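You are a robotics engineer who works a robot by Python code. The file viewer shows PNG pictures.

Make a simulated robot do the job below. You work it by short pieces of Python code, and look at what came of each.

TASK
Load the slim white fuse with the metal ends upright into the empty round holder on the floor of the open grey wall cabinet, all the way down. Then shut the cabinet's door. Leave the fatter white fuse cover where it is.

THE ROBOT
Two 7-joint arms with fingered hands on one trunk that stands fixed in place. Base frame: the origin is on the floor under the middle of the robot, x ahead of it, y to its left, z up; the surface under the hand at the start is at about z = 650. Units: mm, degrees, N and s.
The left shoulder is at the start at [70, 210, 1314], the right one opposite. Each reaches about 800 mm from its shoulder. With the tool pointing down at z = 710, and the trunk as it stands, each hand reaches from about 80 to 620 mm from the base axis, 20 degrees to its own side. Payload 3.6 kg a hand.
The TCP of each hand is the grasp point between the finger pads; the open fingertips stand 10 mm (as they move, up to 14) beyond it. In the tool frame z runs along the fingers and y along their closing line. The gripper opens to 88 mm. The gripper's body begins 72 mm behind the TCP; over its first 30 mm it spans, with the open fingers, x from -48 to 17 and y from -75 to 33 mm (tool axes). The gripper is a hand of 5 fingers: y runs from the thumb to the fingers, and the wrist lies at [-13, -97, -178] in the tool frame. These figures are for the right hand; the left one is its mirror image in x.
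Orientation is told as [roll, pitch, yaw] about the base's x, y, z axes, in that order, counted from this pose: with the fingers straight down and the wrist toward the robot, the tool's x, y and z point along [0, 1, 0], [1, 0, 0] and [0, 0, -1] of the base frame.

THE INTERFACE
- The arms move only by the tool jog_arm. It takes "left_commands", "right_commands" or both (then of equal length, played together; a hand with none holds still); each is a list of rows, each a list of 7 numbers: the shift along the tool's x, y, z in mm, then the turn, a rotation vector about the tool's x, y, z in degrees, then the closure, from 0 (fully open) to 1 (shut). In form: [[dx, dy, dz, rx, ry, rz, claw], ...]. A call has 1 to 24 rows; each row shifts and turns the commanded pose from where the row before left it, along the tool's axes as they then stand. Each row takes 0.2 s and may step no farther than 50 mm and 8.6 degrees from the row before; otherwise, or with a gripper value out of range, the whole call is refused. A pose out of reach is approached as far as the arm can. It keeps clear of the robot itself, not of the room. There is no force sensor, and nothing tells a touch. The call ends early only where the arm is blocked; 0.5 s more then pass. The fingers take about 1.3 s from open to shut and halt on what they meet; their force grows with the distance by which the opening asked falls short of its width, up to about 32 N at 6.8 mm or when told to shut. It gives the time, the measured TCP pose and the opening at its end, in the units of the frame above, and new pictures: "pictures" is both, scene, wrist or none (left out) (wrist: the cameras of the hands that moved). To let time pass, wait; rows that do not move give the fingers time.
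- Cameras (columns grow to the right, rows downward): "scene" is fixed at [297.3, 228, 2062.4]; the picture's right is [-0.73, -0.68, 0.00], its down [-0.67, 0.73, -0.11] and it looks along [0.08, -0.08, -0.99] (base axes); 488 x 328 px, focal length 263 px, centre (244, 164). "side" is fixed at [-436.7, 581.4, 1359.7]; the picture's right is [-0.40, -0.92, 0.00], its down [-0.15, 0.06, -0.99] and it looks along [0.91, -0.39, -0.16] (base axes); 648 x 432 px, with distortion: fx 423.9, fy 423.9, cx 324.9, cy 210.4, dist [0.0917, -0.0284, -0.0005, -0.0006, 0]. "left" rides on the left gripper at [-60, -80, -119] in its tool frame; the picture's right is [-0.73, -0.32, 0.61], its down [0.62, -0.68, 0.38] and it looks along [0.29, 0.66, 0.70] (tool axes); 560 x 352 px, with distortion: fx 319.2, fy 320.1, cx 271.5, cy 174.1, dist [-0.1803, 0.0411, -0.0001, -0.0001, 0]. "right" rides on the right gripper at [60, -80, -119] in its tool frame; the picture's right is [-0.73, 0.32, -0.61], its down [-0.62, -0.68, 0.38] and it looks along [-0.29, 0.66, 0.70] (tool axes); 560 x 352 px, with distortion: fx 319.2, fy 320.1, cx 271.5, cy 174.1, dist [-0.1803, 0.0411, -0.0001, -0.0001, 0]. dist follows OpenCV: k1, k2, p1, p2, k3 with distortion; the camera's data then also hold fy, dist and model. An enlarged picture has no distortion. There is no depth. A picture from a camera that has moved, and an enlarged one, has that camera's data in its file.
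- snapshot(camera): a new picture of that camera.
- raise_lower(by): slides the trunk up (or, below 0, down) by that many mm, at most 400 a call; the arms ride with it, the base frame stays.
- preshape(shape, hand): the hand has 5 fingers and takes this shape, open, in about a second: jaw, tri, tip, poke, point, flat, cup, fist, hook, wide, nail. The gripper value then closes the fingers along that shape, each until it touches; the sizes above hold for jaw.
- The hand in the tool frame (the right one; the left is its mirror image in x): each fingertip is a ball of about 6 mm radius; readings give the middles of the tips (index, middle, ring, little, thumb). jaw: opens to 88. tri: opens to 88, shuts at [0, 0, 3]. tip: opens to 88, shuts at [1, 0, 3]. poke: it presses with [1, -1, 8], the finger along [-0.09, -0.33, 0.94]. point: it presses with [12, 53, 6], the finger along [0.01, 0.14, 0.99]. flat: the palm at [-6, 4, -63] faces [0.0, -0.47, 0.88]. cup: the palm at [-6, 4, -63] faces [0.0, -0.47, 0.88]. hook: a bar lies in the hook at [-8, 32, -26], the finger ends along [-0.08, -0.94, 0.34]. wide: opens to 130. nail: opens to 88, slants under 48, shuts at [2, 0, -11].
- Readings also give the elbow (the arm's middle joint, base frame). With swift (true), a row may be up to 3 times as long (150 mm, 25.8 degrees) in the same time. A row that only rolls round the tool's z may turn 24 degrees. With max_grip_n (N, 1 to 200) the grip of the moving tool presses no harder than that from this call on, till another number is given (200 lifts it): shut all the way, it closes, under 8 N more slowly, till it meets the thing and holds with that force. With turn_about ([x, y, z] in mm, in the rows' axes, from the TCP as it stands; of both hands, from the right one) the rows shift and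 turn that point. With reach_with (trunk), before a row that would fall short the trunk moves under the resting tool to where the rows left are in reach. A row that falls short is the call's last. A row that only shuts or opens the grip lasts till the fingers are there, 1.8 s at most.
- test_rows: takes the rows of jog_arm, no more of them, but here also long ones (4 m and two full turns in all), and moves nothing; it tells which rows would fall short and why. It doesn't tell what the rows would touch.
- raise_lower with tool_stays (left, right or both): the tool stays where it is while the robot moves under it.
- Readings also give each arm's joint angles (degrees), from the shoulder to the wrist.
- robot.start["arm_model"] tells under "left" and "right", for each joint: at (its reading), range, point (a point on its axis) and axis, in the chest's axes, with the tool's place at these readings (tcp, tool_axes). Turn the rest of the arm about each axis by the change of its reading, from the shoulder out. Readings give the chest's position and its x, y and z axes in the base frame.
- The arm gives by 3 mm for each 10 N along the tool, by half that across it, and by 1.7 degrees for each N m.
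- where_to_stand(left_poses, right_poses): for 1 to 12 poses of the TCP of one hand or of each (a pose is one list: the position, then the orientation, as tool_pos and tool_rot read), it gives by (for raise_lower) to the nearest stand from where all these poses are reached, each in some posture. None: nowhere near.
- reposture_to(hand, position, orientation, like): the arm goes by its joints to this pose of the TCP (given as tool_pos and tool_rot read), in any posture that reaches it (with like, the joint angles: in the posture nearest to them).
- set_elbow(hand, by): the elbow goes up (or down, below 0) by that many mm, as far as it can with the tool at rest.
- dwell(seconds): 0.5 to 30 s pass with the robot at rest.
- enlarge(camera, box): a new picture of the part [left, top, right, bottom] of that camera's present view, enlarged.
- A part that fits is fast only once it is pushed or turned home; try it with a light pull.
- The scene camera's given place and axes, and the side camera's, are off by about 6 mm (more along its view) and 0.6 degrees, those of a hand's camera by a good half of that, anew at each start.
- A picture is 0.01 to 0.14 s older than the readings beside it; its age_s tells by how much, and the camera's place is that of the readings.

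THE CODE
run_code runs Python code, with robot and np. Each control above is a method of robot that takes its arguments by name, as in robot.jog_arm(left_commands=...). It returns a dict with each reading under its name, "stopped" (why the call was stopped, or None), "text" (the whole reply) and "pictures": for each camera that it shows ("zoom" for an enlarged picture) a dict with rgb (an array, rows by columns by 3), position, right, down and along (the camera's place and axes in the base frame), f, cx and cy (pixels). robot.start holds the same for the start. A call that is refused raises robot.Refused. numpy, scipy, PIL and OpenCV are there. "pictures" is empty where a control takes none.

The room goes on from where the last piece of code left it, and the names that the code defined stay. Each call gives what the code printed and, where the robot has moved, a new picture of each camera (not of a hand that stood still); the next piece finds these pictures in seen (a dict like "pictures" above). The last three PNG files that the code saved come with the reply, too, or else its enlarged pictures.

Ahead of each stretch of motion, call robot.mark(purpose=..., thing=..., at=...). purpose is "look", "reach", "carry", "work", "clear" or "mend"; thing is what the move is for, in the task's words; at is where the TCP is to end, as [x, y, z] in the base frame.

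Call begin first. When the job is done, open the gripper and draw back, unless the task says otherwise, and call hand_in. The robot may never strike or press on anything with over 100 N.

Request:
begin()

```text
The code runs in /workdir/runs/start0.
time: 0.0
left_tool_pos: [327.1, 344.7, 1413.9]
left_tool_rot: [-0.1, 0.1, 0.0]
left_width: 87.8
left_shape: jaw
left_fingertips: [[-4.6, 48.8, 1.4], [8.3, 50.0, 3.4], [22.2, 50.1, 0.2], [36.4, 48.1, -16.4], [0.4, -50.2, 0.8]]
left_joint angles: [38.4, 133.2, -2.3, 119.6, 129.0, -70.0, 21.0]
left_elbow: [-36.8, 434.4, 1497.7]
right_tool_pos: [449.2, -5.5, 1367.8]
right_tool_rot: [0.0, 0.1, -0.2]
right_width: 87.7
right_shape: jaw
right_fingertips: [[4.8, 48.5, 1.6], [-9.5, 49.9, 2.7], [-22.7, 49.9, 0.1], [-36.3, 48.4, -15.4], [0.0, -50.6, 1.3]]
right_joint angles: [148.9, 19.5, -112.1, 104.8, -72.8, 71.6, -101.5]
right_elbow: [233.8, -287.6, 1565.4]
trunk travel left (down, up): [-850.0, 90.0]
chest position: [1.5, 0.6, 1313.6]
chest axes: [[1.0, -0.0004, -0.0014], [0.0004, 1.0, -0.0011], [0.0014, 0.0011, 1.0]]
at 0 s; pictures: scene, right, left, side
```

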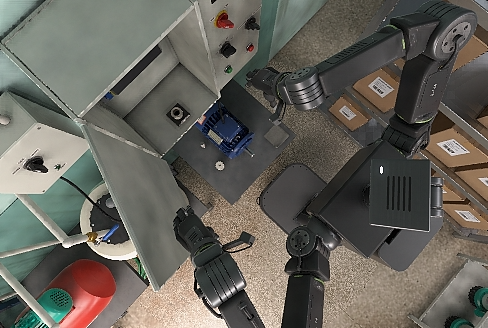

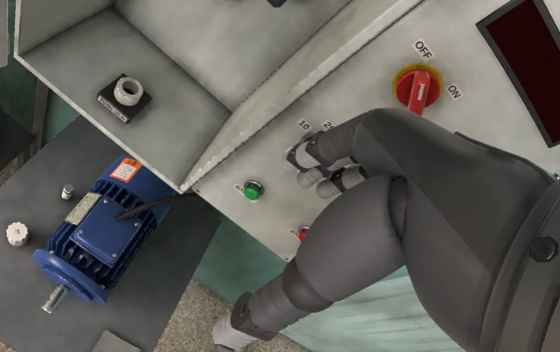

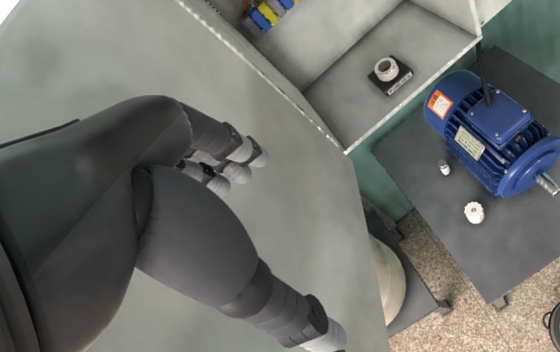

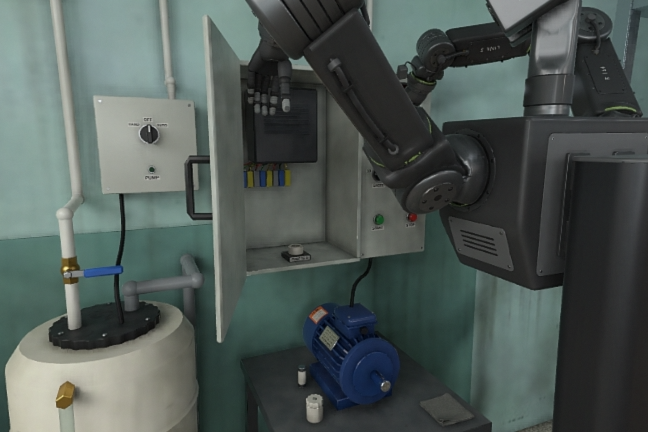

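```python
import numpy as np, cv2
from PIL import Image
print(robot.start.keys())
print(robot.start['arm_model'])
for k,p in robot.start['pictures'].items():
    print(k,{a:(np.round(b,4).tolist() if isinstance(b,(list,np.ndarray)) else b) for a,b in p.items() if a!='rgb'})
Z={}
Z['s1']=robot.enlarge(camera='side',box=[270,345,366,432])['pictures']['zoom']
Z['s2']=robot.enlarge(camera='side',box=[245,220,353,292])['pictures']['zoom']
Z['l1']=robot.enlarge(camera='left',box=[410,140,510,240])['pictures']['zoom']
for k,p in Z.items():
    print(k,p['rgb'].shape,{a:(np.round(b,4).tolist() if isinstance(b,(list,np.ndarray)) else b) for a,b in p.items() if a!='rgb'})
```

```text
dict_keys(['stopped', 'text', 'time', 'left_tool_pos', 'left_tool_rot', 'left_width', 'left_shape', 'left_fingertips', 'left_joint angles', 'left_elbow', 'right_tool_pos', 'right_tool_rot', 'right_width', 'right_shape', 'right_fingertips', 'right_joint angles', 'right_elbow', 'trunk travel left (down, up)', 'chest position', 'chest axes', 'pictures', 'arm_model'])
{'left': {'at': [38.41, 133.19, -2.3, 119.55, 129.04, -69.96, 21.04], 'range': [[-66.0, 170.0], [-23.0, 147.0], [-147.0, 147.0], [2.0, 144.0], [-164.0, 164.0], [-81.0, 81.0], [-172.0, 172.0]], 'point': [[68.2, 140.9, 0.4], [68.2, 208.9, 0.5], [29.0, 275.9, 49.8], [-39.2, 433.1, 182.5], [46.0, 420.6, 228.6], [225.4, 354.1, 279.4], [258.7, 354.2, 235.6]], 'axis': [[0.0, -1.0, -0.0011], [0.7827, -0.0007, 0.6224], [0.426, -0.7285, -0.5365], [0.422, 0.6845, -0.5944], [-0.9063, 0.336, -0.2565], [-0.2845, -0.9336, -0.2176], [-0.6043, -0.0016, 0.7968]], 'slides': [False, False, False, False, False, False, False], 'tcp': [322.9, 341.8, 101.8], 'tool_axes': [[-0.0017, 1.0, 0.0007], [1.0, 0.0017, 0.0031], [0.0031, 0.0007, -1.0]]}, 'right': {'at': [148.93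, 19.52, -112.13, 104.81, -72.82, 71.57, -101.52], 'range': [[-66.0, 170.0], [-23.0, 147.0], [-147.0, 147.0], [2.0, 144.0], [-164.0, 164.0], [-81.0, 81.0], [-172.0, 172.0]], 'point': [[68.2, -143.8, 0.1], [68.2, -211.7, 0.0], [112.9, -242.6, 74.3], [231.1, -289.1, 249.9], [280.3, -205.4, 260.4], [348.0, -21.3, 233.4], [381.2, -21.3, 189.5]], 'axis': [[0.0, -1.0, -0.0011], [0.8573, 0.0006, -0.5149], [0.4853, -0.3351, 0.8076], [-0.7293, 0.3544, 0.5853], [0.3422, 0.9296, -0.1365], [-0.7814, 0.2009, -0.5908], [0.6032, 0.0008, -0.7976]], 'slides': [False, False, False, False, False, False, False], 'tcp': [445.2, -8.5, 55.7], 'tool_axes': [[0.0005, 1.0, 0.0015], [1.0, -0.0005, 0.0018], [0.0018, 0.0015, -1.0]]}}
scene {'position': [297.3, 228.0, 2062.4], 'right': [-0.7348, -0.6782, 0.0], 'down': [-0.6738, 0.73, -0.1146], 'along': [0.0777, -0.0842, -0.9934], 'f': 262.8, 'cx': 244.0, 'cy': 164.0, 'age_s': 0.124}
right {'position': [368.8, 54.1, 1487.0], 'right': [0.3229, -0.7258, 0.6073], 'down': [-0.6818, -0.6235, -0.3826], 'along': [0.6564, -0.2905, -0.6963], 'f': 319.2, 'cx': 271.5, 'cy': 174.1, 'fy': 320.1, 'dist': [-0.1803, 0.0411, -0.0001, -0.0001, 0.0], 'model': 'radial', 'age_s': 0.123}
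left {'position': [246.4, 286.4, 1533.4], 'right': [-0.3204, -0.7277, -0.6065], 'down': [-0.6822, 0.6215, -0.3851], 'along': [0.6572, 0.2903, -0.6956], 'f': 319.2, 'cx': 271.5, 'cy': 174.1, 'fy': 320.1, 'dist': [-0.1803, 0.0411, -0.0001, -0.0001, 0.0], 'model': 'radial', 'age_s': 0.112}
side {'position': [-436.7, 581.4, 1359.7], 'right': [-0.3991, -0.9169, 0.0], 'down': [-0.1466, 0.0638, -0.9871], 'along': [0.9051, -0.394, -0.1599], 'f': 423.9, 'cx': 324.9, 'cy': 210.4, 'fy': 423.9, 'dist': [0.0917, -0.0284, -0.0005, -0.0006, 0.0], 'model': 'radial', 'age_s': 0.121}
s1 (436, 648, 3) {'position': [-436.7, 581.4, 1359.7], 'right': [-0.3991, -0.9169, 0.0], 'down': [-0.1466, 0.0638, -0.9871], 'along': [0.9051, -0.394, -0.1599], 'f': 2212.1, 'cx': 359.3, 'cy': -695.8, 'age_s': 0.121}
s2 (436, 648, 3) {'position': [-436.7, 581.4, 1359.7], 'right': [-0.3991, -0.9169, 0.0], 'down': [-0.1466, 0.0638, -0.9871], 'along': [0.9051, -0.394, -0.1599], 'f': 2550.6, 'cx': 478.8, 'cy': -55.4, 'age_s': 0.121}
l1 (350, 560, 3) {'position': [246.4, 286.4, 1533.4], 'right': [-0.3204, -0.7277, -0.6065], 'down': [-0.6822, 0.6215, -0.3851], 'along': [0.6572, 0.2903, -0.6956], 'f': 993.8, 'cx': -362.7, 'cy': 118.7, 'age_s': 0.112}
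at 0 s; pictures: 002_zoom.png, 003_zoom.png, 004_zoom.png
```

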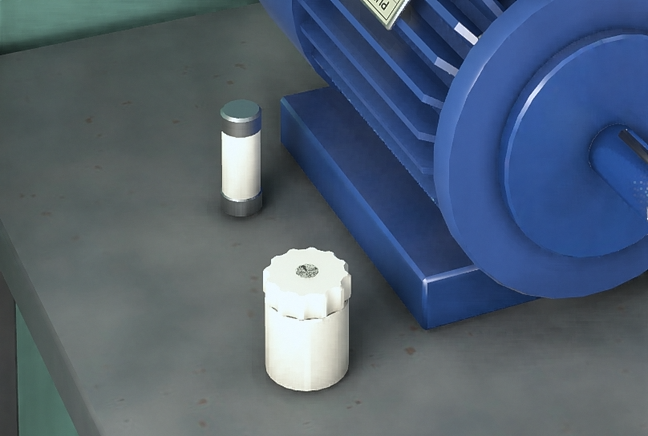

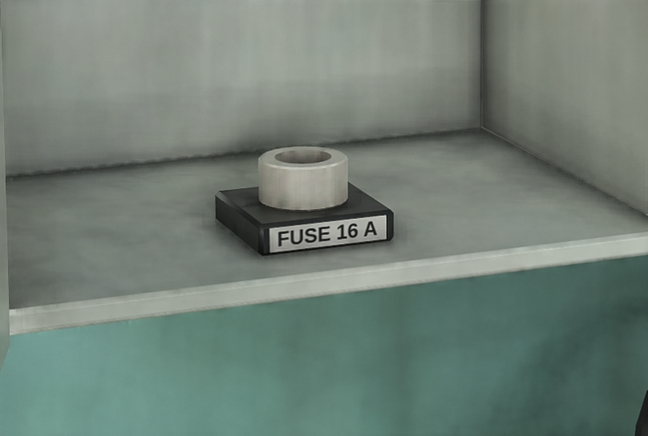

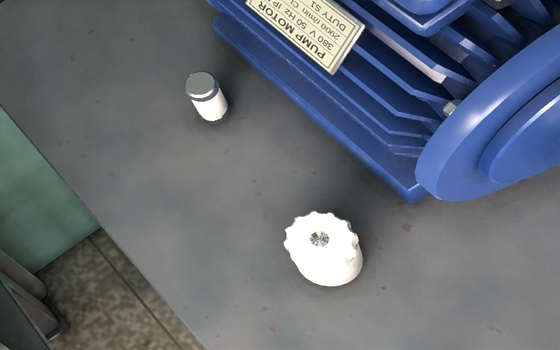

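```python
Z['r1']=robot.enlarge(camera='right',box=[0,165,110,265])['pictures']['zoom']
Z['r2']=robot.enlarge(camera='right',box=[80,60,176,130])['pictures']['zoom']
Z['l2']=robot.enlarge(camera='left',box=[345,40,441,110])['pictures']['zoom']
```

```text
at 0 s; pictures: 005_zoom.png, 006_zoom.png, 007_zoom.png
```

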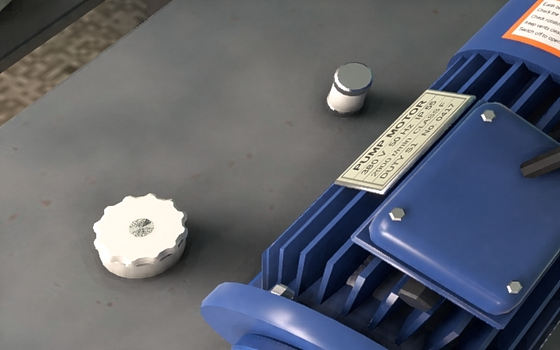

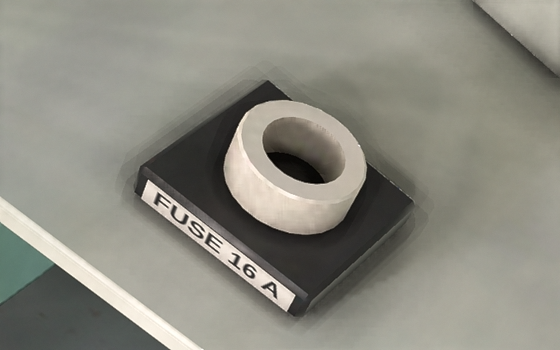

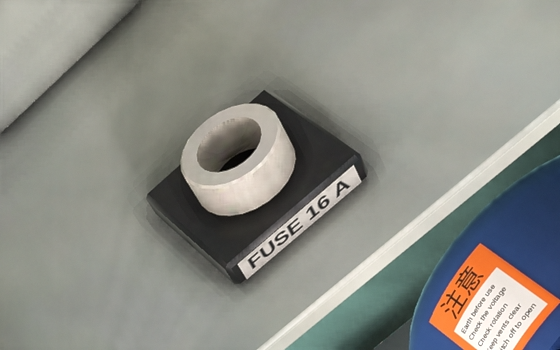

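```python
Z['c1']=robot.enlarge(camera='scene',box=[150,95,260,180])['pictures']['zoom']
Z['c2']=robot.enlarge(camera='scene',box=[0,0,330,300])['pictures']['zoom']
Z['s3']=robot.enlarge(camera='side',box=[130,0,450,360])['pictures']['zoom']
```

```text
at 0 s; pictures: 008_zoom.png, 009_zoom.png, 010_zoom.png
```

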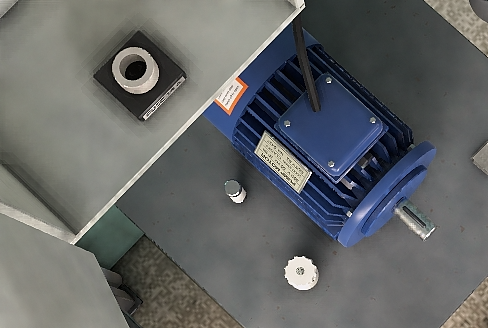

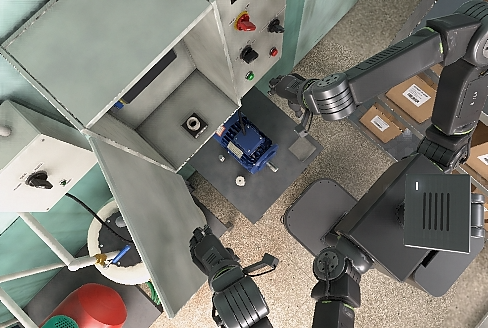

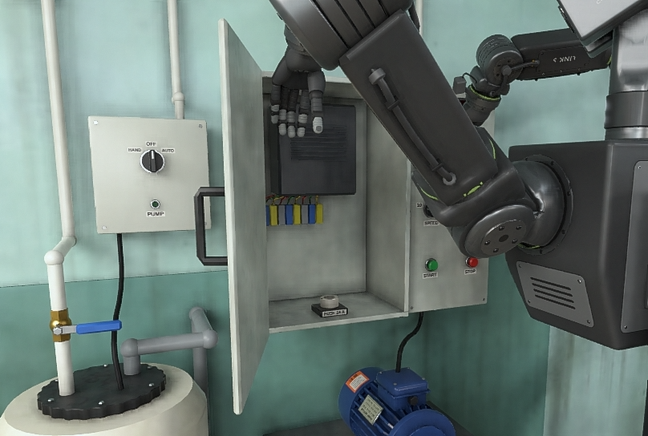

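```python
from scipy.spatial.transform import Rotation as Rot
P0=robot.start['pictures']
def ray(p,u,v):
    f=p['f']; fy=p.get('fy',f)
    if p.get('dist') is not None:
        K=np.array([[f,0,p['cx']],[0,fy,p['cy']],[0,0,1]])
        x,y=cv2.undistortPointsIter(np.array([[[u,v]]],float),K,np.array(p['dist'],float),None,None,(3,100,1e-9))[0,0]
    else:
        x=(u-p['cx'])/f; y=(v-p['cy'])/fy
    d=x*np.array(p['right'])+y*np.array(p['down'])+np.array(p['along'])
    return np.array(p['position'],float),d/np.linalg.norm(d)
def proj(p,X):
    d=np.array(X,float)-np.array(p['position'])
    x,y,z=d@np.array(p['right']),d@np.array(p['down']),d@np.array(p['along'])
    x/=z;y/=z
    if p.get('dist') is not None:
        k1,k2,p1,p2,k3=p['dist']; r2=x*x+y*y; s=1+k1*r2+k2*r2*r2+k3*r2**3
        x,y=x*s+2*p1*x*y+p2*(r2+2*x*x), y*s+p1*(r2+2*y*y)+2*p2*x*y
    return np.array([p['cx']+p['f']*x,p['cy']+p.get('fy',p['f'])*y])
def tri(obs,name=''):
    A=np.zeros((3,3));b=np.zeros(3);R=[]
    for p,u,v in obs:
        o,d=ray(p,u,v);M=np.eye(3)-np.outer(d,d);A+=M;b+=M@o;R.append((o,M))
    X=np.linalg.solve(A,b)
    print(name,np.round(X,1),'res',[np.round(M@(X-o),1).tolist() for o,M in R])
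    return X
def onz(p,u,v,z):
    o,d=ray(p,u,v); return o+d*(z-o[2])/d[2]
def onax(p,u,v,ax,val):
    o,d=ray(p,u,v); return o+d*(val-o[ax])/d[ax]
ft=tri([(Z['s1'],241,108),(Z['l1'],200,83),(Z['r1'],354,76),(Z['c1'],232,187)],'fuse top')
tri([(Z['l1'],200,83),(Z['r1'],354,76)],'fuse top lr')
ct=tri([(Z['s1'],307,270),(Z['l1'],319,238),(Z['r1'],141,227),(Z['c1'],300,271)],'cover top')
ht=tri([(Z['s2'],303,156),(Z['l2'],229,145),(Z['r2'],304,150),(Z['c1'],133,67)],'holder top')
tri([(Z['l2'],229,145),(Z['r2'],304,150)],'holder top lr')
tri([(Z['s2'],262,228),(Z['l2'],226,269),(Z['r2'],140,168),(Z['c1'],139,119)],'base FL top')
tri([(Z['s2'],394,211),(Z['l2'],361,155),(Z['r2'],307,298),(Z['c1'],186,74)],'base FR top')
tri([(Z['s2'],9,334),(P0['left'],346,153),(P0['right'],16,58),(Z['c1'],75,244)],'cab FL bottom')
tri([(P0['side'],361,261),(P0['left'],481,39),(P0['right'],182,193),(Z['c1'],304,6)],'cab FR bottom')
tri([(Z['s3'],237,414),(P0['scene'],157,291)],'door?')
tri([(Z['s3'],237,414),(P0['left'],388,327)],'door bottom tip')
tri([(Z['s3'],222,19),(P0['scene'],157,291)],'door top tip')
tri([(Z['s3'],262,72),(P0['scene'],80,125)],'door top hinge')
for k,(u,v) in dict(s1=(241,208)).items():
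    o,d=ray(Z[k],u,v); t=((ft-o)[:2]@d[:2])/(d[:2]@d[:2]); print('fuse bottom',o+t*d)
for k in ['s1','l1','r1']:
    p=Z[k]; print(k,(ft-np.array(p['position']))@np.array(p['along'])/p['f'])
for k in ['s2','l2','r2']:
    p=Z[k]; print(k,(ht-np.array(p['position']))@np.array(p['along'])/p['f'])
```

```text
fuse top [640.6 178.9 719.5] res [[-1.5, -5.0, 0.5], [-2.1, 6.6, -1.9], [-0.9, 3.0, 0.2], [4.5, -4.6, 1.3]]
fuse top lr [636.9 173.8 732.7] res [[-0.2, -0.1, -0.1], [0.2, 0.1, 0.1]]
cover top [496.9 198.5 710.6] res [[-1.4, -4.2, 0.4], [-1.7, 7.3, -1.4], [-1.8, 2.4, 0.1], [4.9, -5.5, 0.8]]
holder top [ 715.1  169.6 1057. ] res [[-1.4, -4.0, 0.1], [-1.8, 3.3, -2.6], [-0.2, 4.3, 0.9], [3.4, -3.6, 1.6]]
holder top lr [ 716.1  165.7 1058. ] res [[-1.3, -0.5, -1.2], [1.3, 0.5, 1.2]]
base FL top [ 681.9  203.5 1032.7] res [[-1.0, -3.0, 0.1], [-2.1, 3.1, -2.4], [-0.7, 4.1, 0.8], [3.8, -4.1, 1.5]]
base FR top [ 679.3  135.9 1035.6] res [[-1.3, -4.1, 1.2], [-2.1, 4.1, -3.1], [-1.1, 4.0, -0.1], [4.5, -4.1, 2.0]]
cab FL bottom [ 645.9  339.8 1009.4] res [[0.8, 2.1, 1.1], [-3.1, 3.9, -2.0], [-2.0, 2.8, 0.5], [4.2, -8.7, 0.4]]
cab FR bottom [ 646.7   -7.6 1009.8] res [[0.7, -0.0, 2.1], [-2.7, 1.6, -3.0], [-1.4, 3.0, -1.2], [3.5, -4.7, 2.2]]
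door? [ 257.3  572.7 1085.9] res [[35.8, 93.8, 43.9], [-35.8, -93.8, -43.9]]
door bottom tip [338.  452.7 981.9] res [[-2.4, -7.6, -2.6], [2.4, 7.6, 2.6]]
door top tip [ 295.   466.5 1552.3] res [[0.0, 1.0, 0.5], [-0.0, -1.0, -0.5]]
door top hinge [ 629.3  344.1 1550.2] res [[0.7, 4.5, 1.5], [-0.7, -4.5, -1.5]]
fuse bottom [642.57323635 184.21571139 658.24082415]
s1 0.558763996436317
l1 0.7989819369836685
r1 0.7090095684899398
s2 0.49132537869912696
l2 0.44093579345200296
r2 0.3551182355585609
at 0 s; pictures: none, as the robot has not moved
```

```python
Z['s4']=robot.enlarge(camera='side',box=[170,130,340,240])['pictures']['zoom']
Z['s5']=robot.enlarge(camera='side',box=[270,280,440,420])['pictures']['zoom']
Z['c3']=robot.enlarge(camera='scene',box=[60,20,230,170])['pictures']['zoom']
```

```text
at 0 s; pictures: 011_zoom.png, 012_zoom.png, 013_zoom.png
```

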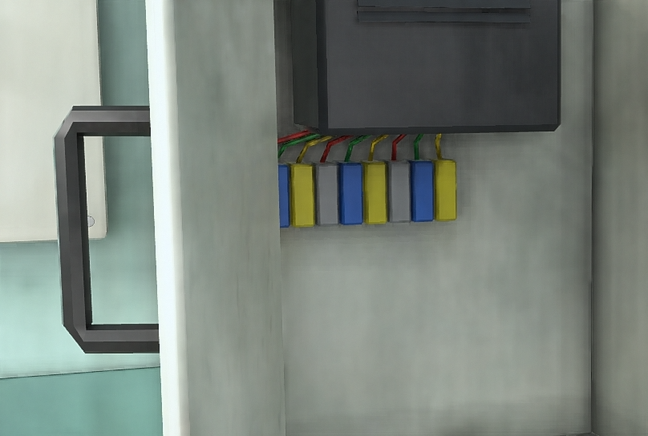

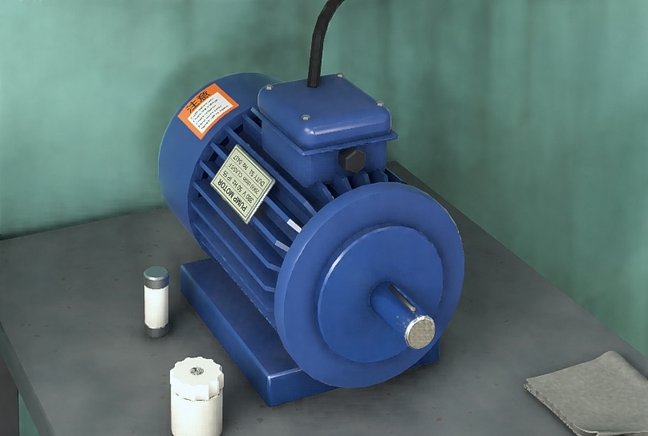

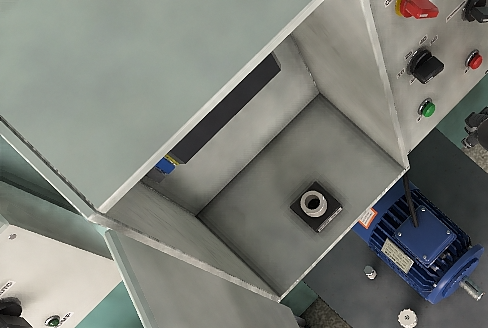

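```python
Z['l3']=robot.enlarge(camera='left',box=[380,50,560,230])['pictures']['zoom']
Z['l4']=robot.enlarge(camera='left',box=[170,0,400,170])['pictures']['zoom']
Z['c4']=robot.enlarge(camera='scene',box=[60,110,240,310])['pictures']['zoom']
```

```text
at 0 s; pictures: 014_zoom.png, 015_zoom.png, 016_zoom.png
```

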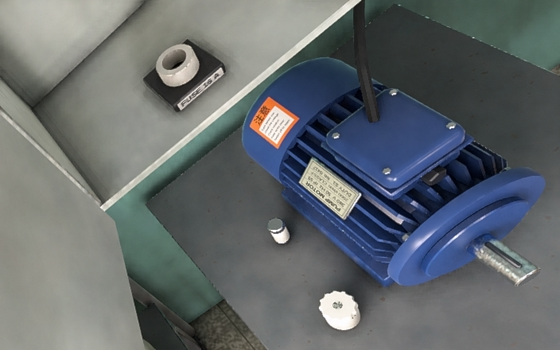

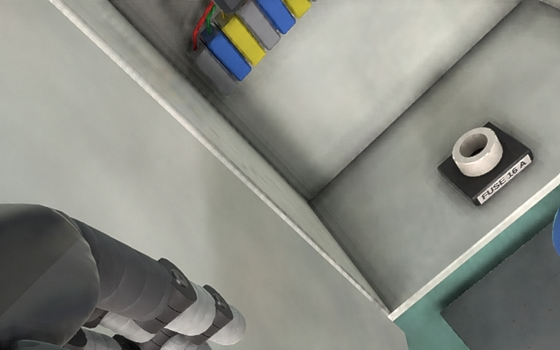

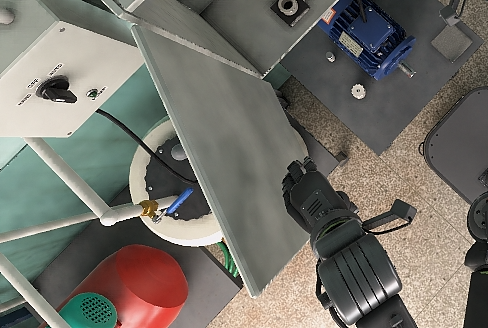

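```python
from scipy.optimize import least_squares
IM=dict(Z); IM.update({'S':P0['side'],'C':P0['scene'],'L':P0['left'],'R':P0['right']})
def camof(k): return {'s':'side','c':'scene','l':'left','r':'right'}[k[0].lower()]
OBS={
'fuse':[('s1',241,108),('l1',200,83),('r1',354,76),('c1',232,187)],
'cover':[('s1',307,270),('l1',319,238),('r1',141,227),('c1',300,271)],
'holder':[('s2',303,156),('l2',229,145),('r2',304,150),('c1',133,67)],
'baseFL':[('s2',262,228),('l2',226,269),('r2',140,168),('c1',139,119)],
'baseFR':[('s2',394,211),('l2',361,155),('r2',307,298),('c1',186,74)],
'cabFL':[('s2',9,334),('l4',391,320),('R',16,58),('c1',75,244)],
'cabFR':[('S',361,261),('L',481,39),('R',182,193),('c3',409,167)],
'screwBL':[('s5',278,101),('l3',335,136),('r1',488,115),('c1',287,123)],
'screwFL':[('s5',305,117),('l3',386,171),('r1',397,214),('c1',331,164)],
'screwFR':[('s5',380,102),('l3',451,125),('r1',514,288),('c1',372,120)],
'inBR':[('s2',482,128),('l4',524,0),('c3',320,93),('R',233,111)],
'inBL':[('l4',310,202),('c3',196,217)],
'doortop':[('s3',222,19),('c4',254,297)],
'mbaseFL':[('s1',427,329),('l1',413,204)],
'plate1':[('s5',247,222),('l3',344,220),('r1',335,182),('c1',299,192)],
'plate2':[('s5',275,181),('l3',361,195),('r1',382,194),('c1',311,173)],
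'driveBR':[('s4',561,128),('c3',281,69)],
'driveBL':[('s4',325,134),('c3',183,165)],
'shaft':[('s5',420,333),('l3',527,276),('c1',430,234)],
}
cams=['side','scene','left','right']; sig={'side':(6,.6),'scene':(6,.6),'left':(3.5,.35),'right':(3.5,.35)}
def adj(p,d):
    R=Rot.from_rotvec(np.radians(d[3:])).as_matrix(); q=dict(p)
    q['position']=np.array(p['position'])+d[:3]
    for a in ['right','down','along']: q[a]=R@np.array(p[a])
    return q
names=list(OBS)
X0=np.array([tri([(IM[k],u,v) for k,u,v in OBS[n]],n) for n in names])
def res(x):
    D={c:x[6*i:6*i+6] for i,c in enumerate(cams)}; X=x[24:].reshape(-1,3); r=[]
    for c in cams: r+=list(D[c][:3]/sig[c][0]*1.3)+list(D[c][3:]/sig[c][1]*1.3)
    for n,Xn in zip(names,X):
        for k,u,v in OBS[n]:
            r+=list((proj(adj(IM[k],D[camof(k)]),Xn)-[u+.0,v+.0])/1.2)
    return np.array(r)
s=least_squares(res,np.r_[np.zeros(24),X0.ravel()],loss='soft_l1')
D={c:s.x[6*i:6*i+6] for i,c in enumerate(cams)}; PT=dict(zip(names,s.x[24:].reshape(-1,3)))
print({c:np.round(d,2).tolist() for c,d in D.items()})
for n in names: print(n,np.round(PT[n],1),[np.round(proj(adj(IM[k],D[camof(k)]),PT[n])-[u,v],1).tolist() for k,u,v in OBS[n]])
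A={k:adj(IM[k],D[camof(k)]) for k in IM}
```

```text
fuse [640.6 178.9 719.5] res [[-1.5, -5.0, 0.5], [-2.1, 6.6, -1.9], [-0.9, 3.0, 0.2], [4.5, -4.6, 1.3]]
cover [496.9 198.5 710.6] res [[-1.4, -4.2, 0.4], [-1.7, 7.3, -1.4], [-1.8, 2.4, 0.1], [4.9, -5.5, 0.8]]
holder [ 715.1  169.6 1057. ] res [[-1.4, -4.0, 0.1], [-1.8, 3.3, -2.6], [-0.2, 4.3, 0.9], [3.4, -3.6, 1.6]]
baseFL [ 681.9  203.5 1032.7] res [[-1.0, -3.0, 0.1], [-2.1, 3.1, -2.4], [-0.7, 4.1, 0.8], [3.8, -4.1, 1.5]]
baseFR [ 679.3  135.9 1035.6] res [[-1.3, -4.1, 1.2], [-2.1, 4.1, -3.1], [-1.1, 4.0, -0.1], [4.5, -4.1, 2.0]]
cabFL [ 645.7  340.6 1009.1] res [[0.9, 2.8, 0.7], [-2.4, 1.8, -1.6], [-2.4, 3.3, 0.6], [3.9, -8.0, 0.4]]
cabFR [ 647.2   -7.8 1009.5] res [[0.7, 0.0, 2.0], [-2.6, 1.6, -2.9], [-1.2, 2.9, -1.1], [3.1, -4.6, 2.0]]
screwBL [604.5  82.7 884.2] res [[2.3, 1.6, 3.3], [-4.6, 5.2, -4.3], [-2.1, -0.9, -0.9], [4.3, -5.9, 1.8]]
screwFL [529.4  86.  896.9] res [[-1.4, -4.1, 1.5], [-1.8, 6.0, -2.8], [-1.1, 3.1, -0.2], [4.3, -4.9, 1.4]]
screwFR [528.7  14.6 899.4] res [[-1.0, -3.6, 2.2], [-1.9, 6.0, -3.5], [-0.6, 3.0, -0.4], [3.5, -5.4, 1.6]]
inBR [ 869.     6.9 1024.1] res [[-1.1, -3.6, 1.9], [-2.6, 0.4, -3.4], [4.2, -1.5, 2.6], [-0.5, 4.7, -1.1]]
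inBL [ 856.9  333.7 1034.8] res [[0.1, 3.5, 0.4], [-0.1, -3.5, -0.4]]
doortop [ 296.2  466.9 1552.9] res [[0.1, 1.6, 0.7], [-0.1, -1.6, -0.7]]
mbaseFL [503.3 127.8 655.1] res [[-2.3, -5.3, 0.3], [2.3, 5.3, -0.3]]
plate1 [553. 129. 799.] res [[-1.4, -4.0, 0.7], [-1.0, 5.7, -1.7], [-1.3, 2.6, -0.1], [3.7, -4.3, 1.1]]
plate2 [552.1 103.  832.2] res [[-1.3, -4.0, 1.1], [-1.5, 6.1, -2.3], [-1.2, 3.2, -0.1], [4.0, -5.3, 1.3]]
driveBR [ 778.7   78.1 1298.6] res [[0.2, 0.6, 0.0], [-0.2, -0.6, -0.0]]
driveBL [ 780.1  269.9 1297.6] res [[0.0, 0.1, 0.0], [-0.0, -0.1, -0.0]]
shaft [397.8  50.8 765.8] res [[-0.6, -4.0, 2.7], [-3.6, 9.2, -3.7], [4.2, -5.2, 1.0]]
{'side': [-1.35, -0.83, 1.44, -0.24, 0.21, -0.06], 'scene': [2.39, -3.66, 0.61, -0.2, -0.18, 0.12], 'left': [0.34, 0.32, -3.57, 0.42, -0.04, -0.3], 'right': [-0.63, 0.99, 1.76, -0.17, -0.08, 0.16]}
fuse [644.2 176.5 714.2] [[0.6, 0.0], [-0.1, 0.4], [0.2, -0.4], [-0.4, 0.5]]
cover [499.6 196.1 705.9] [[-0.2, -0.1], [0.1, 0.1], [0.1, 0.3], [-0.1, 0.0]]
holder [ 718.6  167.3 1054. ] [[2.2, 0.7], [-0.0, 0.0], [0.1, -1.0], [-0.2, 0.6]]
baseFL [ 685.1  201.4 1029.7] [[-0.1, 0.4], [1.5, -0.3], [-0.1, -0.9], [-0.3, 0.2]]
baseFR [ 683.8  133.2 1031.7] [[1.5, -0.4], [-1.4, 0.5], [-0.2, 0.8], [-1.3, -1.0]]
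cabFL [ 648.   338.6 1005.8] [[-12.6, -0.5], [3.1, 0.0], [-0.1, 1.1], [3.1, -2.2]]
cabFR [ 652.8  -11.3 1003.8] [[-1.5, 0.3], [0.3, -1.0], [-0.5, 0.4], [-0.1, -0.1]]
screwBL [608.3  81.9 878.6] [[-9.4, -1.1], [0.0, 3.0], [1.1, 4.1], [-0.8, 0.6]]
screwFL [532.4  83.  892.6] [[0.7, 0.1], [-0.4, -0.2], [-0.1, -0.1], [0.0, -0.0]]
screwFR [531.7  10.9 894.5] [[0.2, 0.1], [-0.3, -0.2], [-0.1, -0.3], [1.2, 0.1]]
inBR [ 875.7    3.4 1018.9] [[-0.5, 0.1], [1.3, -1.6], [-1.4, 0.3], [-1.1, 0.6]]
inBL [ 871.7  332.4 1020.3] [[-0.2, 0.1], [0.2, -0.2]]
doortop [ 299.7  463.6 1552.5] [[0.1, 0.1], [-0.1, 0.1]]
mbaseFL [499.7 129.  655.6] [[0.1, -0.0], [-0.1, 0.0]]
plate1 [555.9 126.4 794.7] [[-0.1, 0.1], [-0.2, -1.1], [0.1, 0.3], [-0.0, 1.1]]
plate2 [555.2 100.  827.6] [[0.2, 0.2], [-0.3, -0.6], [-0.2, -0.2], [0.5, 0.0]]
driveBR [ 786.1   71.4 1297.2] [[-0.4, -0.0], [0.8, -0.3]]
driveBL [ 787.5  264.9 1295.3] [[0.0, 0.0], [-0.0, 0.0]]
shaft [401.5  46.  758.6] [[0.1, -0.1], [-0.3, 0.9], [0.2, -0.8]]
at 0 s; pictures: none, as the robot has not moved
```

```python
R0=np.array([[0,1,0],[1,0,0],[0,0,-1.]]).T
def Rof(rpy): return Rot.from_euler('xyz',rpy,degrees=True).as_matrix()@R0
def rpyof(R): return Rot.from_matrix(R@R0.T).as_euler('xyz',degrees=True)
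AM=robot.start['arm_model']
def fk(hand,q,chest):
    m=AM[hand]; T=np.eye(4); pts=[]
    for i in range(7):
        p=np.array(m['point'][i]); a=np.array(m['axis'][i]); a=a/np.linalg.norm(a)
        pts.append(T[:3,:3]@p+T[:3,3]+chest)
        R=Rot.from_rotvec(a*np.radians(q[i]-m['at'][i])).as_matrix()
        Ti=np.eye(4);Ti[:3,:3]=R;Ti[:3,3]=p-R@p; T=T@Ti
    return T[:3,:3]@np.array(m['tcp'])+T[:3,3]+chest, T[:3,:3]@np.array(m['tool_axes']).T, np.array(pts)
ch0=np.array(robot.start['chest position'])
print(fk('left',robot.start['left_joint angles'],ch0))
def ik(hand,pos,R,chest,q0,w=0.02):
    rg=np.array(AM[hand]['range'])
    def f(q):
        p,Rq,_=fk(hand,q,chest)
        return np.r_[p-pos,np.degrees(Rot.from_matrix(Rq@R.T).as_rotvec())*3,w*(q-q0)]
    s=least_squares(f,np.clip(q0,rg[:,0]+.1,rg[:,1]-.1),bounds=(rg[:,0],rg[:,1]))
    return s.x,np.linalg.norm(s.fun[:6])
print(robot.where_to_stand(left_poses=[[644,176,702,-5,0,-20],[719,167,1120,0,0,-20],[719,167,1075,0,0,-20]])['text'])
r=robot.test_rows(left_commands=[[-100,150,200,0,0,20,0.4],[-50,100,300,0,0,0,0.4]]); print(r)
Z['h1']=robot.enlarge(camera='side',box=[225,20,325,125])['pictures']['zoom']
Z['h2']=robot.enlarge(camera='scene',box=[160,195,270,310])['pictures']['zoom']
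Z['h3']=robot.enlarge(camera='scene',box=[235,50,335,130])['pictures']['zoom']
```

```text
(array([ 324.23041665,  342.45657452, 1415.06787791]), array([[-0.00106271,  1.00000386,  0.00191075],
       [ 0.9999981 ,  0.00106018,  0.00245622],
       [ 0.00245945,  0.00191217, -1.00000021]]), array([[  69.7       ,  141.5       , 1314.        ],
       [  69.7000044 ,  209.5       , 1314.1       ],
       [  30.50131462,  276.48899847, 1363.41598932],
       [ -37.69264161,  433.66344675, 1496.14935794],
       [  47.53777586,  421.10526236, 1542.17726189],
       [ 226.9496307 ,  354.50610407, 1592.8052034 ],
       [ 260.19754862,  354.66203361, 1548.96581882]]))
by: None
{'stopped': None, 'text': 'left hand would fall short: row 2 (row 2: joint 1, 2 at its end (1 is at the shoulder); short by 82.0 mm and 0.0 degrees; another posture of the arm reaches the last pose; with reach_with the robot looks for a place from which the rows are in reach)\nleft fingertips at the last pose, as now bent (base frame): [[598.0, 141.0, 913.0], [603.0, 154.0, 912.0], [608.0, 167.0, 915.0], [611.0, 180.0, 931.0], [506.0, 179.0, 914.0]]', 'left hand would fall short': 'row 2 (row 2: joint 1, 2 at its end (1 is at the shoulder); short by 82.0 mm and 0.0 degrees; another posture of the arm reaches the last pose; with reach_with the robot looks for a place from which the rows are in reach)', 'left fingertips at the last pose, as now bent (base frame)': [[598.0, 141.0, 913.0], [603.0, 154.0, 912.0], [608.0, 167.0, 915.0], [611.0, 180.0, 931.0], [506.0, 179.0, 914.0]], 'pictures': {}}
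at 0 s; pictures: scene, side, 019_zoom.png, 020_zoom.png, 021_zoom.png
```

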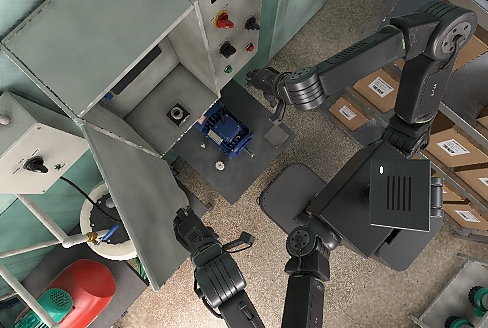

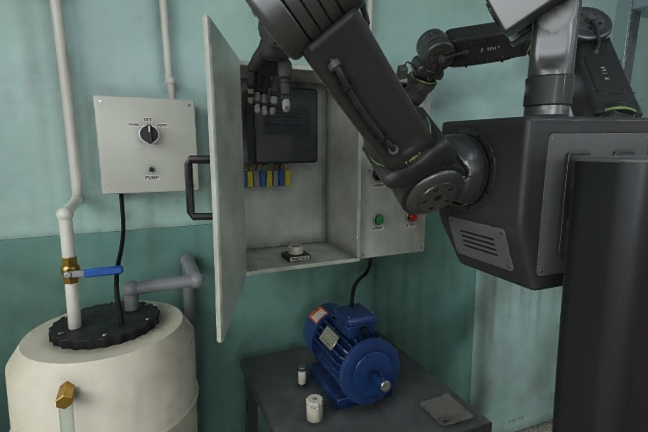

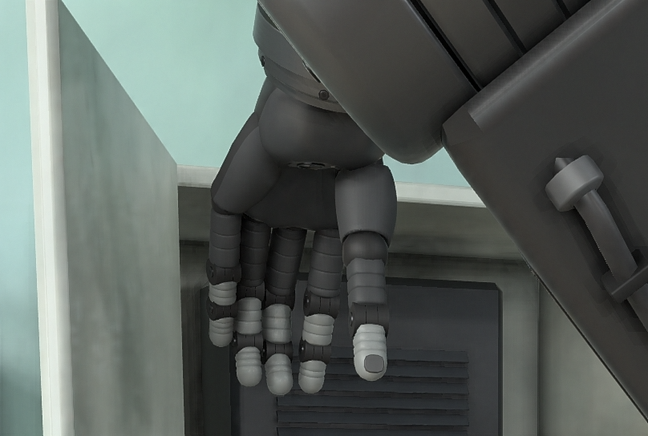

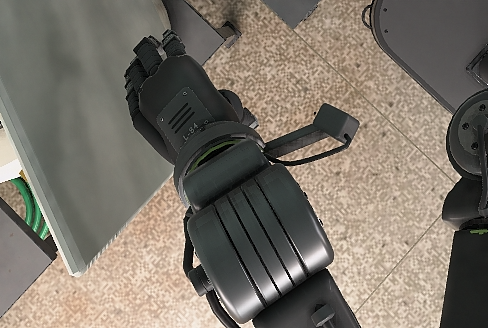

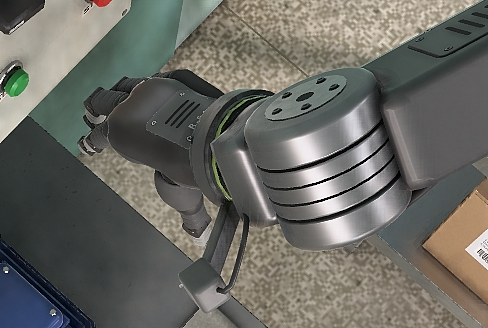

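```python
for pose in [[644,176,702,-5,0,-20],[719,167,1120,0,0,-20],[719,167,1075,0,0,-20],[719,167,1110,0,0,0],[719,167,1110,0,-10,0],[719,167,1110,0,0,-10],[560,190,1110,0,0,-10]]:
    print(pose,robot.where_to_stand(left_poses=[pose])['text'])
rng=np.random.default_rng(0)
def family(hand,pose,dz,n=14):
    rg=np.array(AM[hand]['range']); out=[]
    for i in range(n):
        q0=rng.uniform(rg[:,0],rg[:,1])
        q,e=ik(hand,np.array(pose[:3],float),Rof(pose[3:]),ch0+[0,0,dz],q0,w=0.003)
        if e<1: out.append(q)
    return out
for pose in [[644,176,702,-5,0,-20],[719,167,1110,0,0,-10]]:
  for dz in [0,-100,-150,-200,-300]:
    F=family('left',pose,dz)
    print(pose,dz)
    for q in sorted(F,key=lambda q:q[2]): print('   ',np.round(q),np.round(fk('left',q,ch0+[0,0,dz])[2][3]))
```

```text
[644, 176, 702, -5, 0, -20] by: -400.0
[719, 167, 1120, 0, 0, -20] by: 0.0
[719, 167, 1075, 0, 0, -20] by: 0.0
[719, 167, 1110, 0, 0, 0] by: 0.0
[719, 167, 1110, 0, -10, 0] by: 0.0
[719, 167, 1110, 0, 0, -10] by: 0.0
[560, 190, 1110, 0, 0, -10] by: 0.0
[644, 176, 702, -5, 0, -20] 0
[644, 176, 702, -5, 0, -20] -100
    [  65.    9. -147.   24.   13.   16.  122.] [ 337.  241. 1065.]
    [ 46.   9. -34.  24.  57. -33. -30.] [ 306.  242. 1020.]
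    [ 44.   3.  -2.  24.  32. -38. -38.] [ 304.  224. 1014.]
    [  44.    3.   -2.   24. -148.   38.  142.] [ 304.  224. 1014.]
    [  45.   -1.   20.   24. -164.   40.  135.] [ 305.  212. 1016.]
    [ 45.  -3.  27.  24.  11. -40. -47.] [ 306.  208. 1017.]
    [ 57.  -9.  97.  24. 139.  36. 111.] [ 326.  190. 1044.]
[644, 176, 702, -5, 0, -20] -150
    [  64.   26. -100.   48.   88.  -21.    6.] [ 327.  316. 1032.]
    [ 57.  26. -83.  48.  75. -28.   3.] [ 314.  316. 1010.]
    [ 46.  21. -51.  48.  56. -39.  -5.] [293. 299. 971.]
    [  37.   -0.    7.   48. -161.   54.  148.] [277. 212. 936.]
    [ 79. -10. 147.  48. 112.  32.  85.] [ 364.  170. 1083.]
    [ 79. -10. 147.  48. 112.  32.  85.] [ 364.  170. 1083.]
[644, 176, 702, -5, 0, -20] -200
    [  88.   20. -147.   60.  -35.    5.  168.] [ 363.  299. 1082.]
    [  88.   20. -146.   60.  -40.    5.  172.] [ 362.  300. 1081.]
    [  87.   22. -141.   60.  -60.    8. -172.] [ 359.  309. 1075.]
    [  81.   27. -127.   60.   97.  -14.   20.] [ 348.  328. 1055.]
    [  80.   28. -124.   60.   94.  -16.   20.] [ 346.  331. 1050.]
    [  75.   30. -113.   60.   85.  -21.   20.] [ 337.  340. 1032.]
    [ 64.  32. -89.  60.  72. -31.  15.] [318. 347. 994.]
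    [ 56.  31. -72.  60.  64. -38.  10.] [304. 342. 965.]
    [ 37.  -8.  21.  60.   7. -66. -37.] [276. 177. 888.]
    [ 50. -23.  60.  60. 161.  63. 121.] [304. 113. 938.]
    [ 50. -23.  60.  60. 161.  63. 121.] [304. 113. 938.]
    [ 82. -21. 128.  60. -55. -44. -90.] [ 359.  121. 1055.]
    [ 89. -14. 147.  60. 114.  36.  83.] [ 370.  151. 1082.]
[644, 176, 702, -5, 0, -20] -300
    [  98.   31. -133.   74.  -84.   19. -153.] [ 343.  351. 1033.]
    [  84.   38. -106.   74. -101.   33. -154.] [326. 376. 978.]
    [ 65.  38. -73.  74.  65. -48.  19.] [308. 376. 912.]
    [ 40.  16. -18.  74.  34. -73.  -5.] [283. 286. 806.]
    [ 39.   7.  -5.  74.  24. -78. -14.] [282. 247. 794.]
    [104. -18. 147.  74. 108.  41.  87.] [ 363.  128. 1063.]
[719, 167, 1110, 0, 0, -10] 0
    [ 108.   16. -141.   55.  -59.   31. -159.] [ 362.  277. 1385.]
    [ 104.   20. -130.   55.  -72.   36. -155.] [ 361.  292. 1369.]
    [  95.   24. -108.   55.  -93.   46. -153.] [ 360.  311. 1332.]
    [  95.   24. -107.   55.   87.  -46.   27.] [ 360.  311. 1331.]
    [ 64.  13. -30.  55.  30. -74.   7.] [ 353.  263. 1205.]
    [ 62.   9. -20.  55.  23. -77.   2.] [ 352.  245. 1196.]
    [ 62. -11.  20.  55. -13. -78. -19.] [ 350.  159. 1197.]
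    [ 68. -21.  44.  55. 148.  74. 150.] [ 351.  120. 1225.]
[719, 167, 1110, 0, 0, -10] -100
    [ 119.   13. -147.   53.  -43.   39. -169.] [ 346.  264. 1339.]
    [ 118.   15. -143.   53.  -48.   40. -167.] [ 347.  271. 1334.]
    [ 98.  24. -92.  53.  82. -61.  21.] [ 358.  310. 1256.]
    [ 77.  15. -38.  53.  40. -81.  10.] [ 368.  272. 1171.]
    [ 77.  15. -38.  53.  40. -81.  10.] [ 368.  272. 1171.]
    [ 77.  15. -38.  53.  40. -81.  10.] [ 368.  272. 1171.]
    [  77.   15.  -38.   53. -140.   81. -170.] [ 368.  272. 1172.]
    [112. -23. 125.  53. -98. -53. -41.] [ 346.  111. 1308.]
[719, 167, 1110, 0, 0, -10] -150
    [ 112.   20. -114.   48.  105.  -57.   17.] [ 350.  291. 1263.]
    [ 109.   21. -106.   48.  -81.   59. -162.] [ 352.  294. 1253.]
    [ 87.  16. -48.  48.  50. -81.  11.] [ 371.  275. 1168.]
    [ 87.  16. -48.  48.  50. -81.  11.] [ 371.  275. 1168.]
    [  87.   16.  -48.   48. -130.   81. -169.] [ 371.  275. 1168.]
    [ 94. -23.  67.  48. 124.  79. 149.] [ 361.  114. 1194.]
    [118. -19. 132.  48.  70.  55. 145.] [ 341.  129. 1286.]
    [122. -15. 147.  48.  54.  49. 149.] [ 338.  147. 1303.]
    [122. -15. 147.  48.  54.  49. 149.] [ 338.  147. 1303.]
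    [122. -15. 147.  48.  54.  49. 149.] [ 338.  147. 1303.]
[719, 167, 1110, 0, 0, -10] -200
    [ 114.   17. -110.   39.  107.  -63.   12.] [ 350.  271. 1227.]
    [ 111.   18. -100.   39.  -82.   67. -168.] [ 353.  274. 1216.]
    [ 96.  14. -55.  39.  57. -81.   9.] [ 369.  263. 1165.]
    [100. -19.  67.  39. -57. -81. -27.] [ 362.  135. 1177.]
    [100. -19.  67.  39. -57. -81. -27.] [ 362.  135. 1177.]
    [108. -20.  91.  39. 102.  74. 150.] [ 354.  130. 1204.]
    [116. -18. 118.  39.  77.  65. 150.] [ 344.  138. 1234.]
    [123. -12. 147.  39.  48.  56. 156.] [ 337.  161. 1260.]
[719, 167, 1110, 0, 0, -10] -300
at 0 s; pictures: scene, side
```

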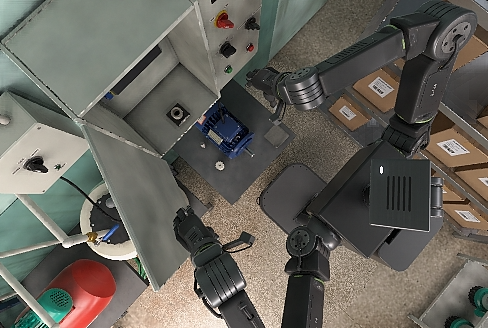

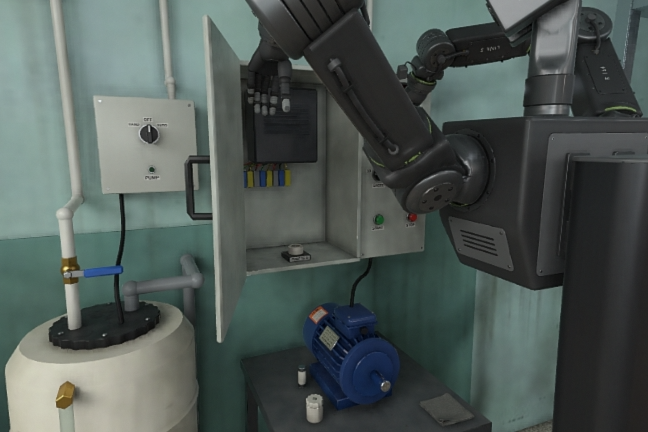

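```python
dt=tri([(A['s3'],226,21),(A['c4'],254,297)],'door top tip')
dh=tri([(A['s3'],262,72),(A['c4'],134,27)],'door top hinge')
for nm,(u,v) in dict(bot=(238,414)).items():
    o,d=ray(A['s3'],u,v); t=((dt-o)[:2]@d[:2])/(d[:2]@d[:2]); print('door bottom tip',o+t*d)
tri([(A['s3'],55,323),(A['c4'],150,209)],'valve')
tri([(A['s3'],121,325),(A['c4'],191,189)],'lever tip')
tri([(A['s3'],153,160),(A['c4'],57,91)],'pump switch')
tri([(A['s3'],131,346),(A['c4'],178,153)],'grey pipe')
tri([(A['S'],67,393),(A['C'],137,267)],'tap?')
print('table FL',onz(A['C'],231,206,655),'table FR',onz(A['C'],297,135,655))
for u,v in [(72,120),(72,338),(150,120),(155,338)]:
    print('handle',onax(A['s4'],u,v,0,345).round())
def box_d(P,lo,hi):
    q=np.maximum(np.array(lo)-P,P-np.array(hi)); return np.linalg.norm(np.maximum(q,0),axis=-1)+np.minimum(q.max(-1),0)
HINGE=np.array([641.,345.])
def door_frame(ang):
    a=np.radians(ang); e=np.array([-np.sin(a),-np.cos(a),0]); n=np.array([-np.cos(a),np.sin(a),0]); return e,n
def door_d(P,ang):
    e,n=door_frame(ang); Q=P-np.r_[HINGE,0]; L=np.stack([Q@e,Q@n,Q[...,2]],-1)
    return box_d(L,[0,-8,1000],[364,8,1556]),box_d(L,[305,8,1165],[345,75,1310])
def body(hand,q,chest,op=88):
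    p,R,J=fk(hand,q,chest); m=1 if hand=='left' else -1
    S=[]
    for t in np.linspace(.2,1,6): S.append((J[1]+(J[3]-J[1])*t,50,'upper'))
    S.append((J[3],62,'elbow'))
    for t in np.linspace(0,1,6): S.append((J[4]+(J[5]-J[4])*t,42,'fore'))
    S.append((J[5],58,'wrist')); S.append((J[6],42,'flange'))
    h=op/2+6
    for x in [-5,9,23,36]:
        for y,z in [(h,2),((h+38)/2+3,-25),(36,-48),(20,-75)]: S.append((p+R@[m*x,y,z],11 if z<0 else 7,'finger'))
    for y,z,r in [(-h,2,7),(-(h+45)/2,-30,11),(-48,-70,18)]: S.append((p+R@[0,y,z],r,'thumb'))
    S.append((p+R@[m*14,-25,-100],36,'palm')); S.append((p+R@[-m*60,-84,-126],22,'cam'))
    return np.array([s[0] for s in S]),np.array([s[1] for s in S]),[s[2] for s in S]
def clear(hand,q,chest,op=88,ang=109):
    P,r,n=body(hand,q,chest,op); O={}
    O['door'],O['handle']=door_d(P,ang)
    O['cabfloor']=box_d(P,[648,-12,1003],[880,340,1020]); O['cabL']=box_d(P,[648,328,1003],[880,342,1552]); O['panel']=box_d(P,[620,-260,1003],[880,4,1552])
    O['cabtop']=box_d(P,[648,-12,1536],[880,340,1552]); O['drive']=box_d(P,[784,68,1295],[880,268,1520])
    rad=np.hypot(P[:,1]-46,P[:,2]-759)-87; ax=np.maximum(460-P[:,0],P[:,0]-760)
    O['motor']=np.hypot(np.maximum(rad,0),np.maximum(ax,0))+np.minimum(np.maximum(rad,ax),0)
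    O['tbox']=box_d(P,[515,-3,830],[622,97,897]); O['cable']=box_d(P,[580,-30,890],[720,60,1005]); O['table']=box_d(P,[300,-270,0],[880,300,655]); O['cover']=box_d(P,[477,173,655],[523,219,707])
    O['barrel']=box_d(P,[400,450,0],[880,900,900])
    return {k:(round(float((d-r).min())),n[int((d-r).argmin())]) for k,d in O.items()}
print(clear('left',robot.start['left_joint angles'],ch0))
print(clear('right',robot.start['right_joint angles'],ch0+[0,0,-350]))
```

```text
door top tip [ 299.6  461.  1551.6] res [[0.1, 2.3, 1.1], [-0.1, -2.3, -1.1]]
door top hinge [ 629.5  340.5 1548.3] res [[0.4, 2.4, 0.8], [-0.4, -2.4, -0.8]]
door bottom tip [ 299.70150738  461.6772228  1001.71629047]
valve [ 601.2  718.  1083.7] res [[0.1, -7.6, -3.8], [-0.1, 7.6, 3.8]]
lever tip [ 565.7  618.5 1081. ] res [[-0.0, -0.6, -0.3], [0.0, 0.6, 0.3]]
pump switch [ 755.9  541.5 1374.9] res [[-0.0, -1.9, -0.9], [0.0, 1.9, 0.9]]
grey pipe [ 670.3  608.5 1006.9] res [[0.1, 0.8, 0.3], [-0.1, -0.8, -0.3]]
tap? [424.8 729.9 909.9] res [[1.6, 17.2, 8.0], [-1.6, -17.2, -8.0]]
table FL [312.77724041 311.31055597 655.        ] table FR [ 310.54881153 -213.92012481  655.        ]
handle [ 345.  497. 1327.]
handle [ 345.  501. 1226.]
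handle [ 345.  462. 1327.]
handle [ 345.  463. 1224.]
{'door': (37, 'finger'), 'handle': (121, 'finger'), 'cabfloor': (472, 'finger'), 'cabL': (266, 'finger'), 'panel': (405, 'finger'), 'cabtop': (282, 'finger'), 'drive': (408, 'finger'), 'motor': (628, 'finger'), 'tbox': (580, 'finger'), 'cable': (528, 'finger'), 'table': (690, 'upper'), 'cover': (716, 'finger'), 'barrel': (512, 'finger')}
{'door': (338, 'cam'), 'handle': (378, 'cam'), 'cabfloor': (144, 'finger'), 'cabL': (354, 'finger'), 'panel': (115, 'finger'), 'cabtop': (394, 'wrist'), 'drive': (371, 'finger'), 'motor': (169, 'finger'), 'tbox': (115, 'finger'), 'cable': (77, 'finger'), 'table': (355, 'thumb'), 'cover': (350, 'finger'), 'barrel': (447, 'cam')}
at 0 s; pictures: none, as the robot has not moved
```

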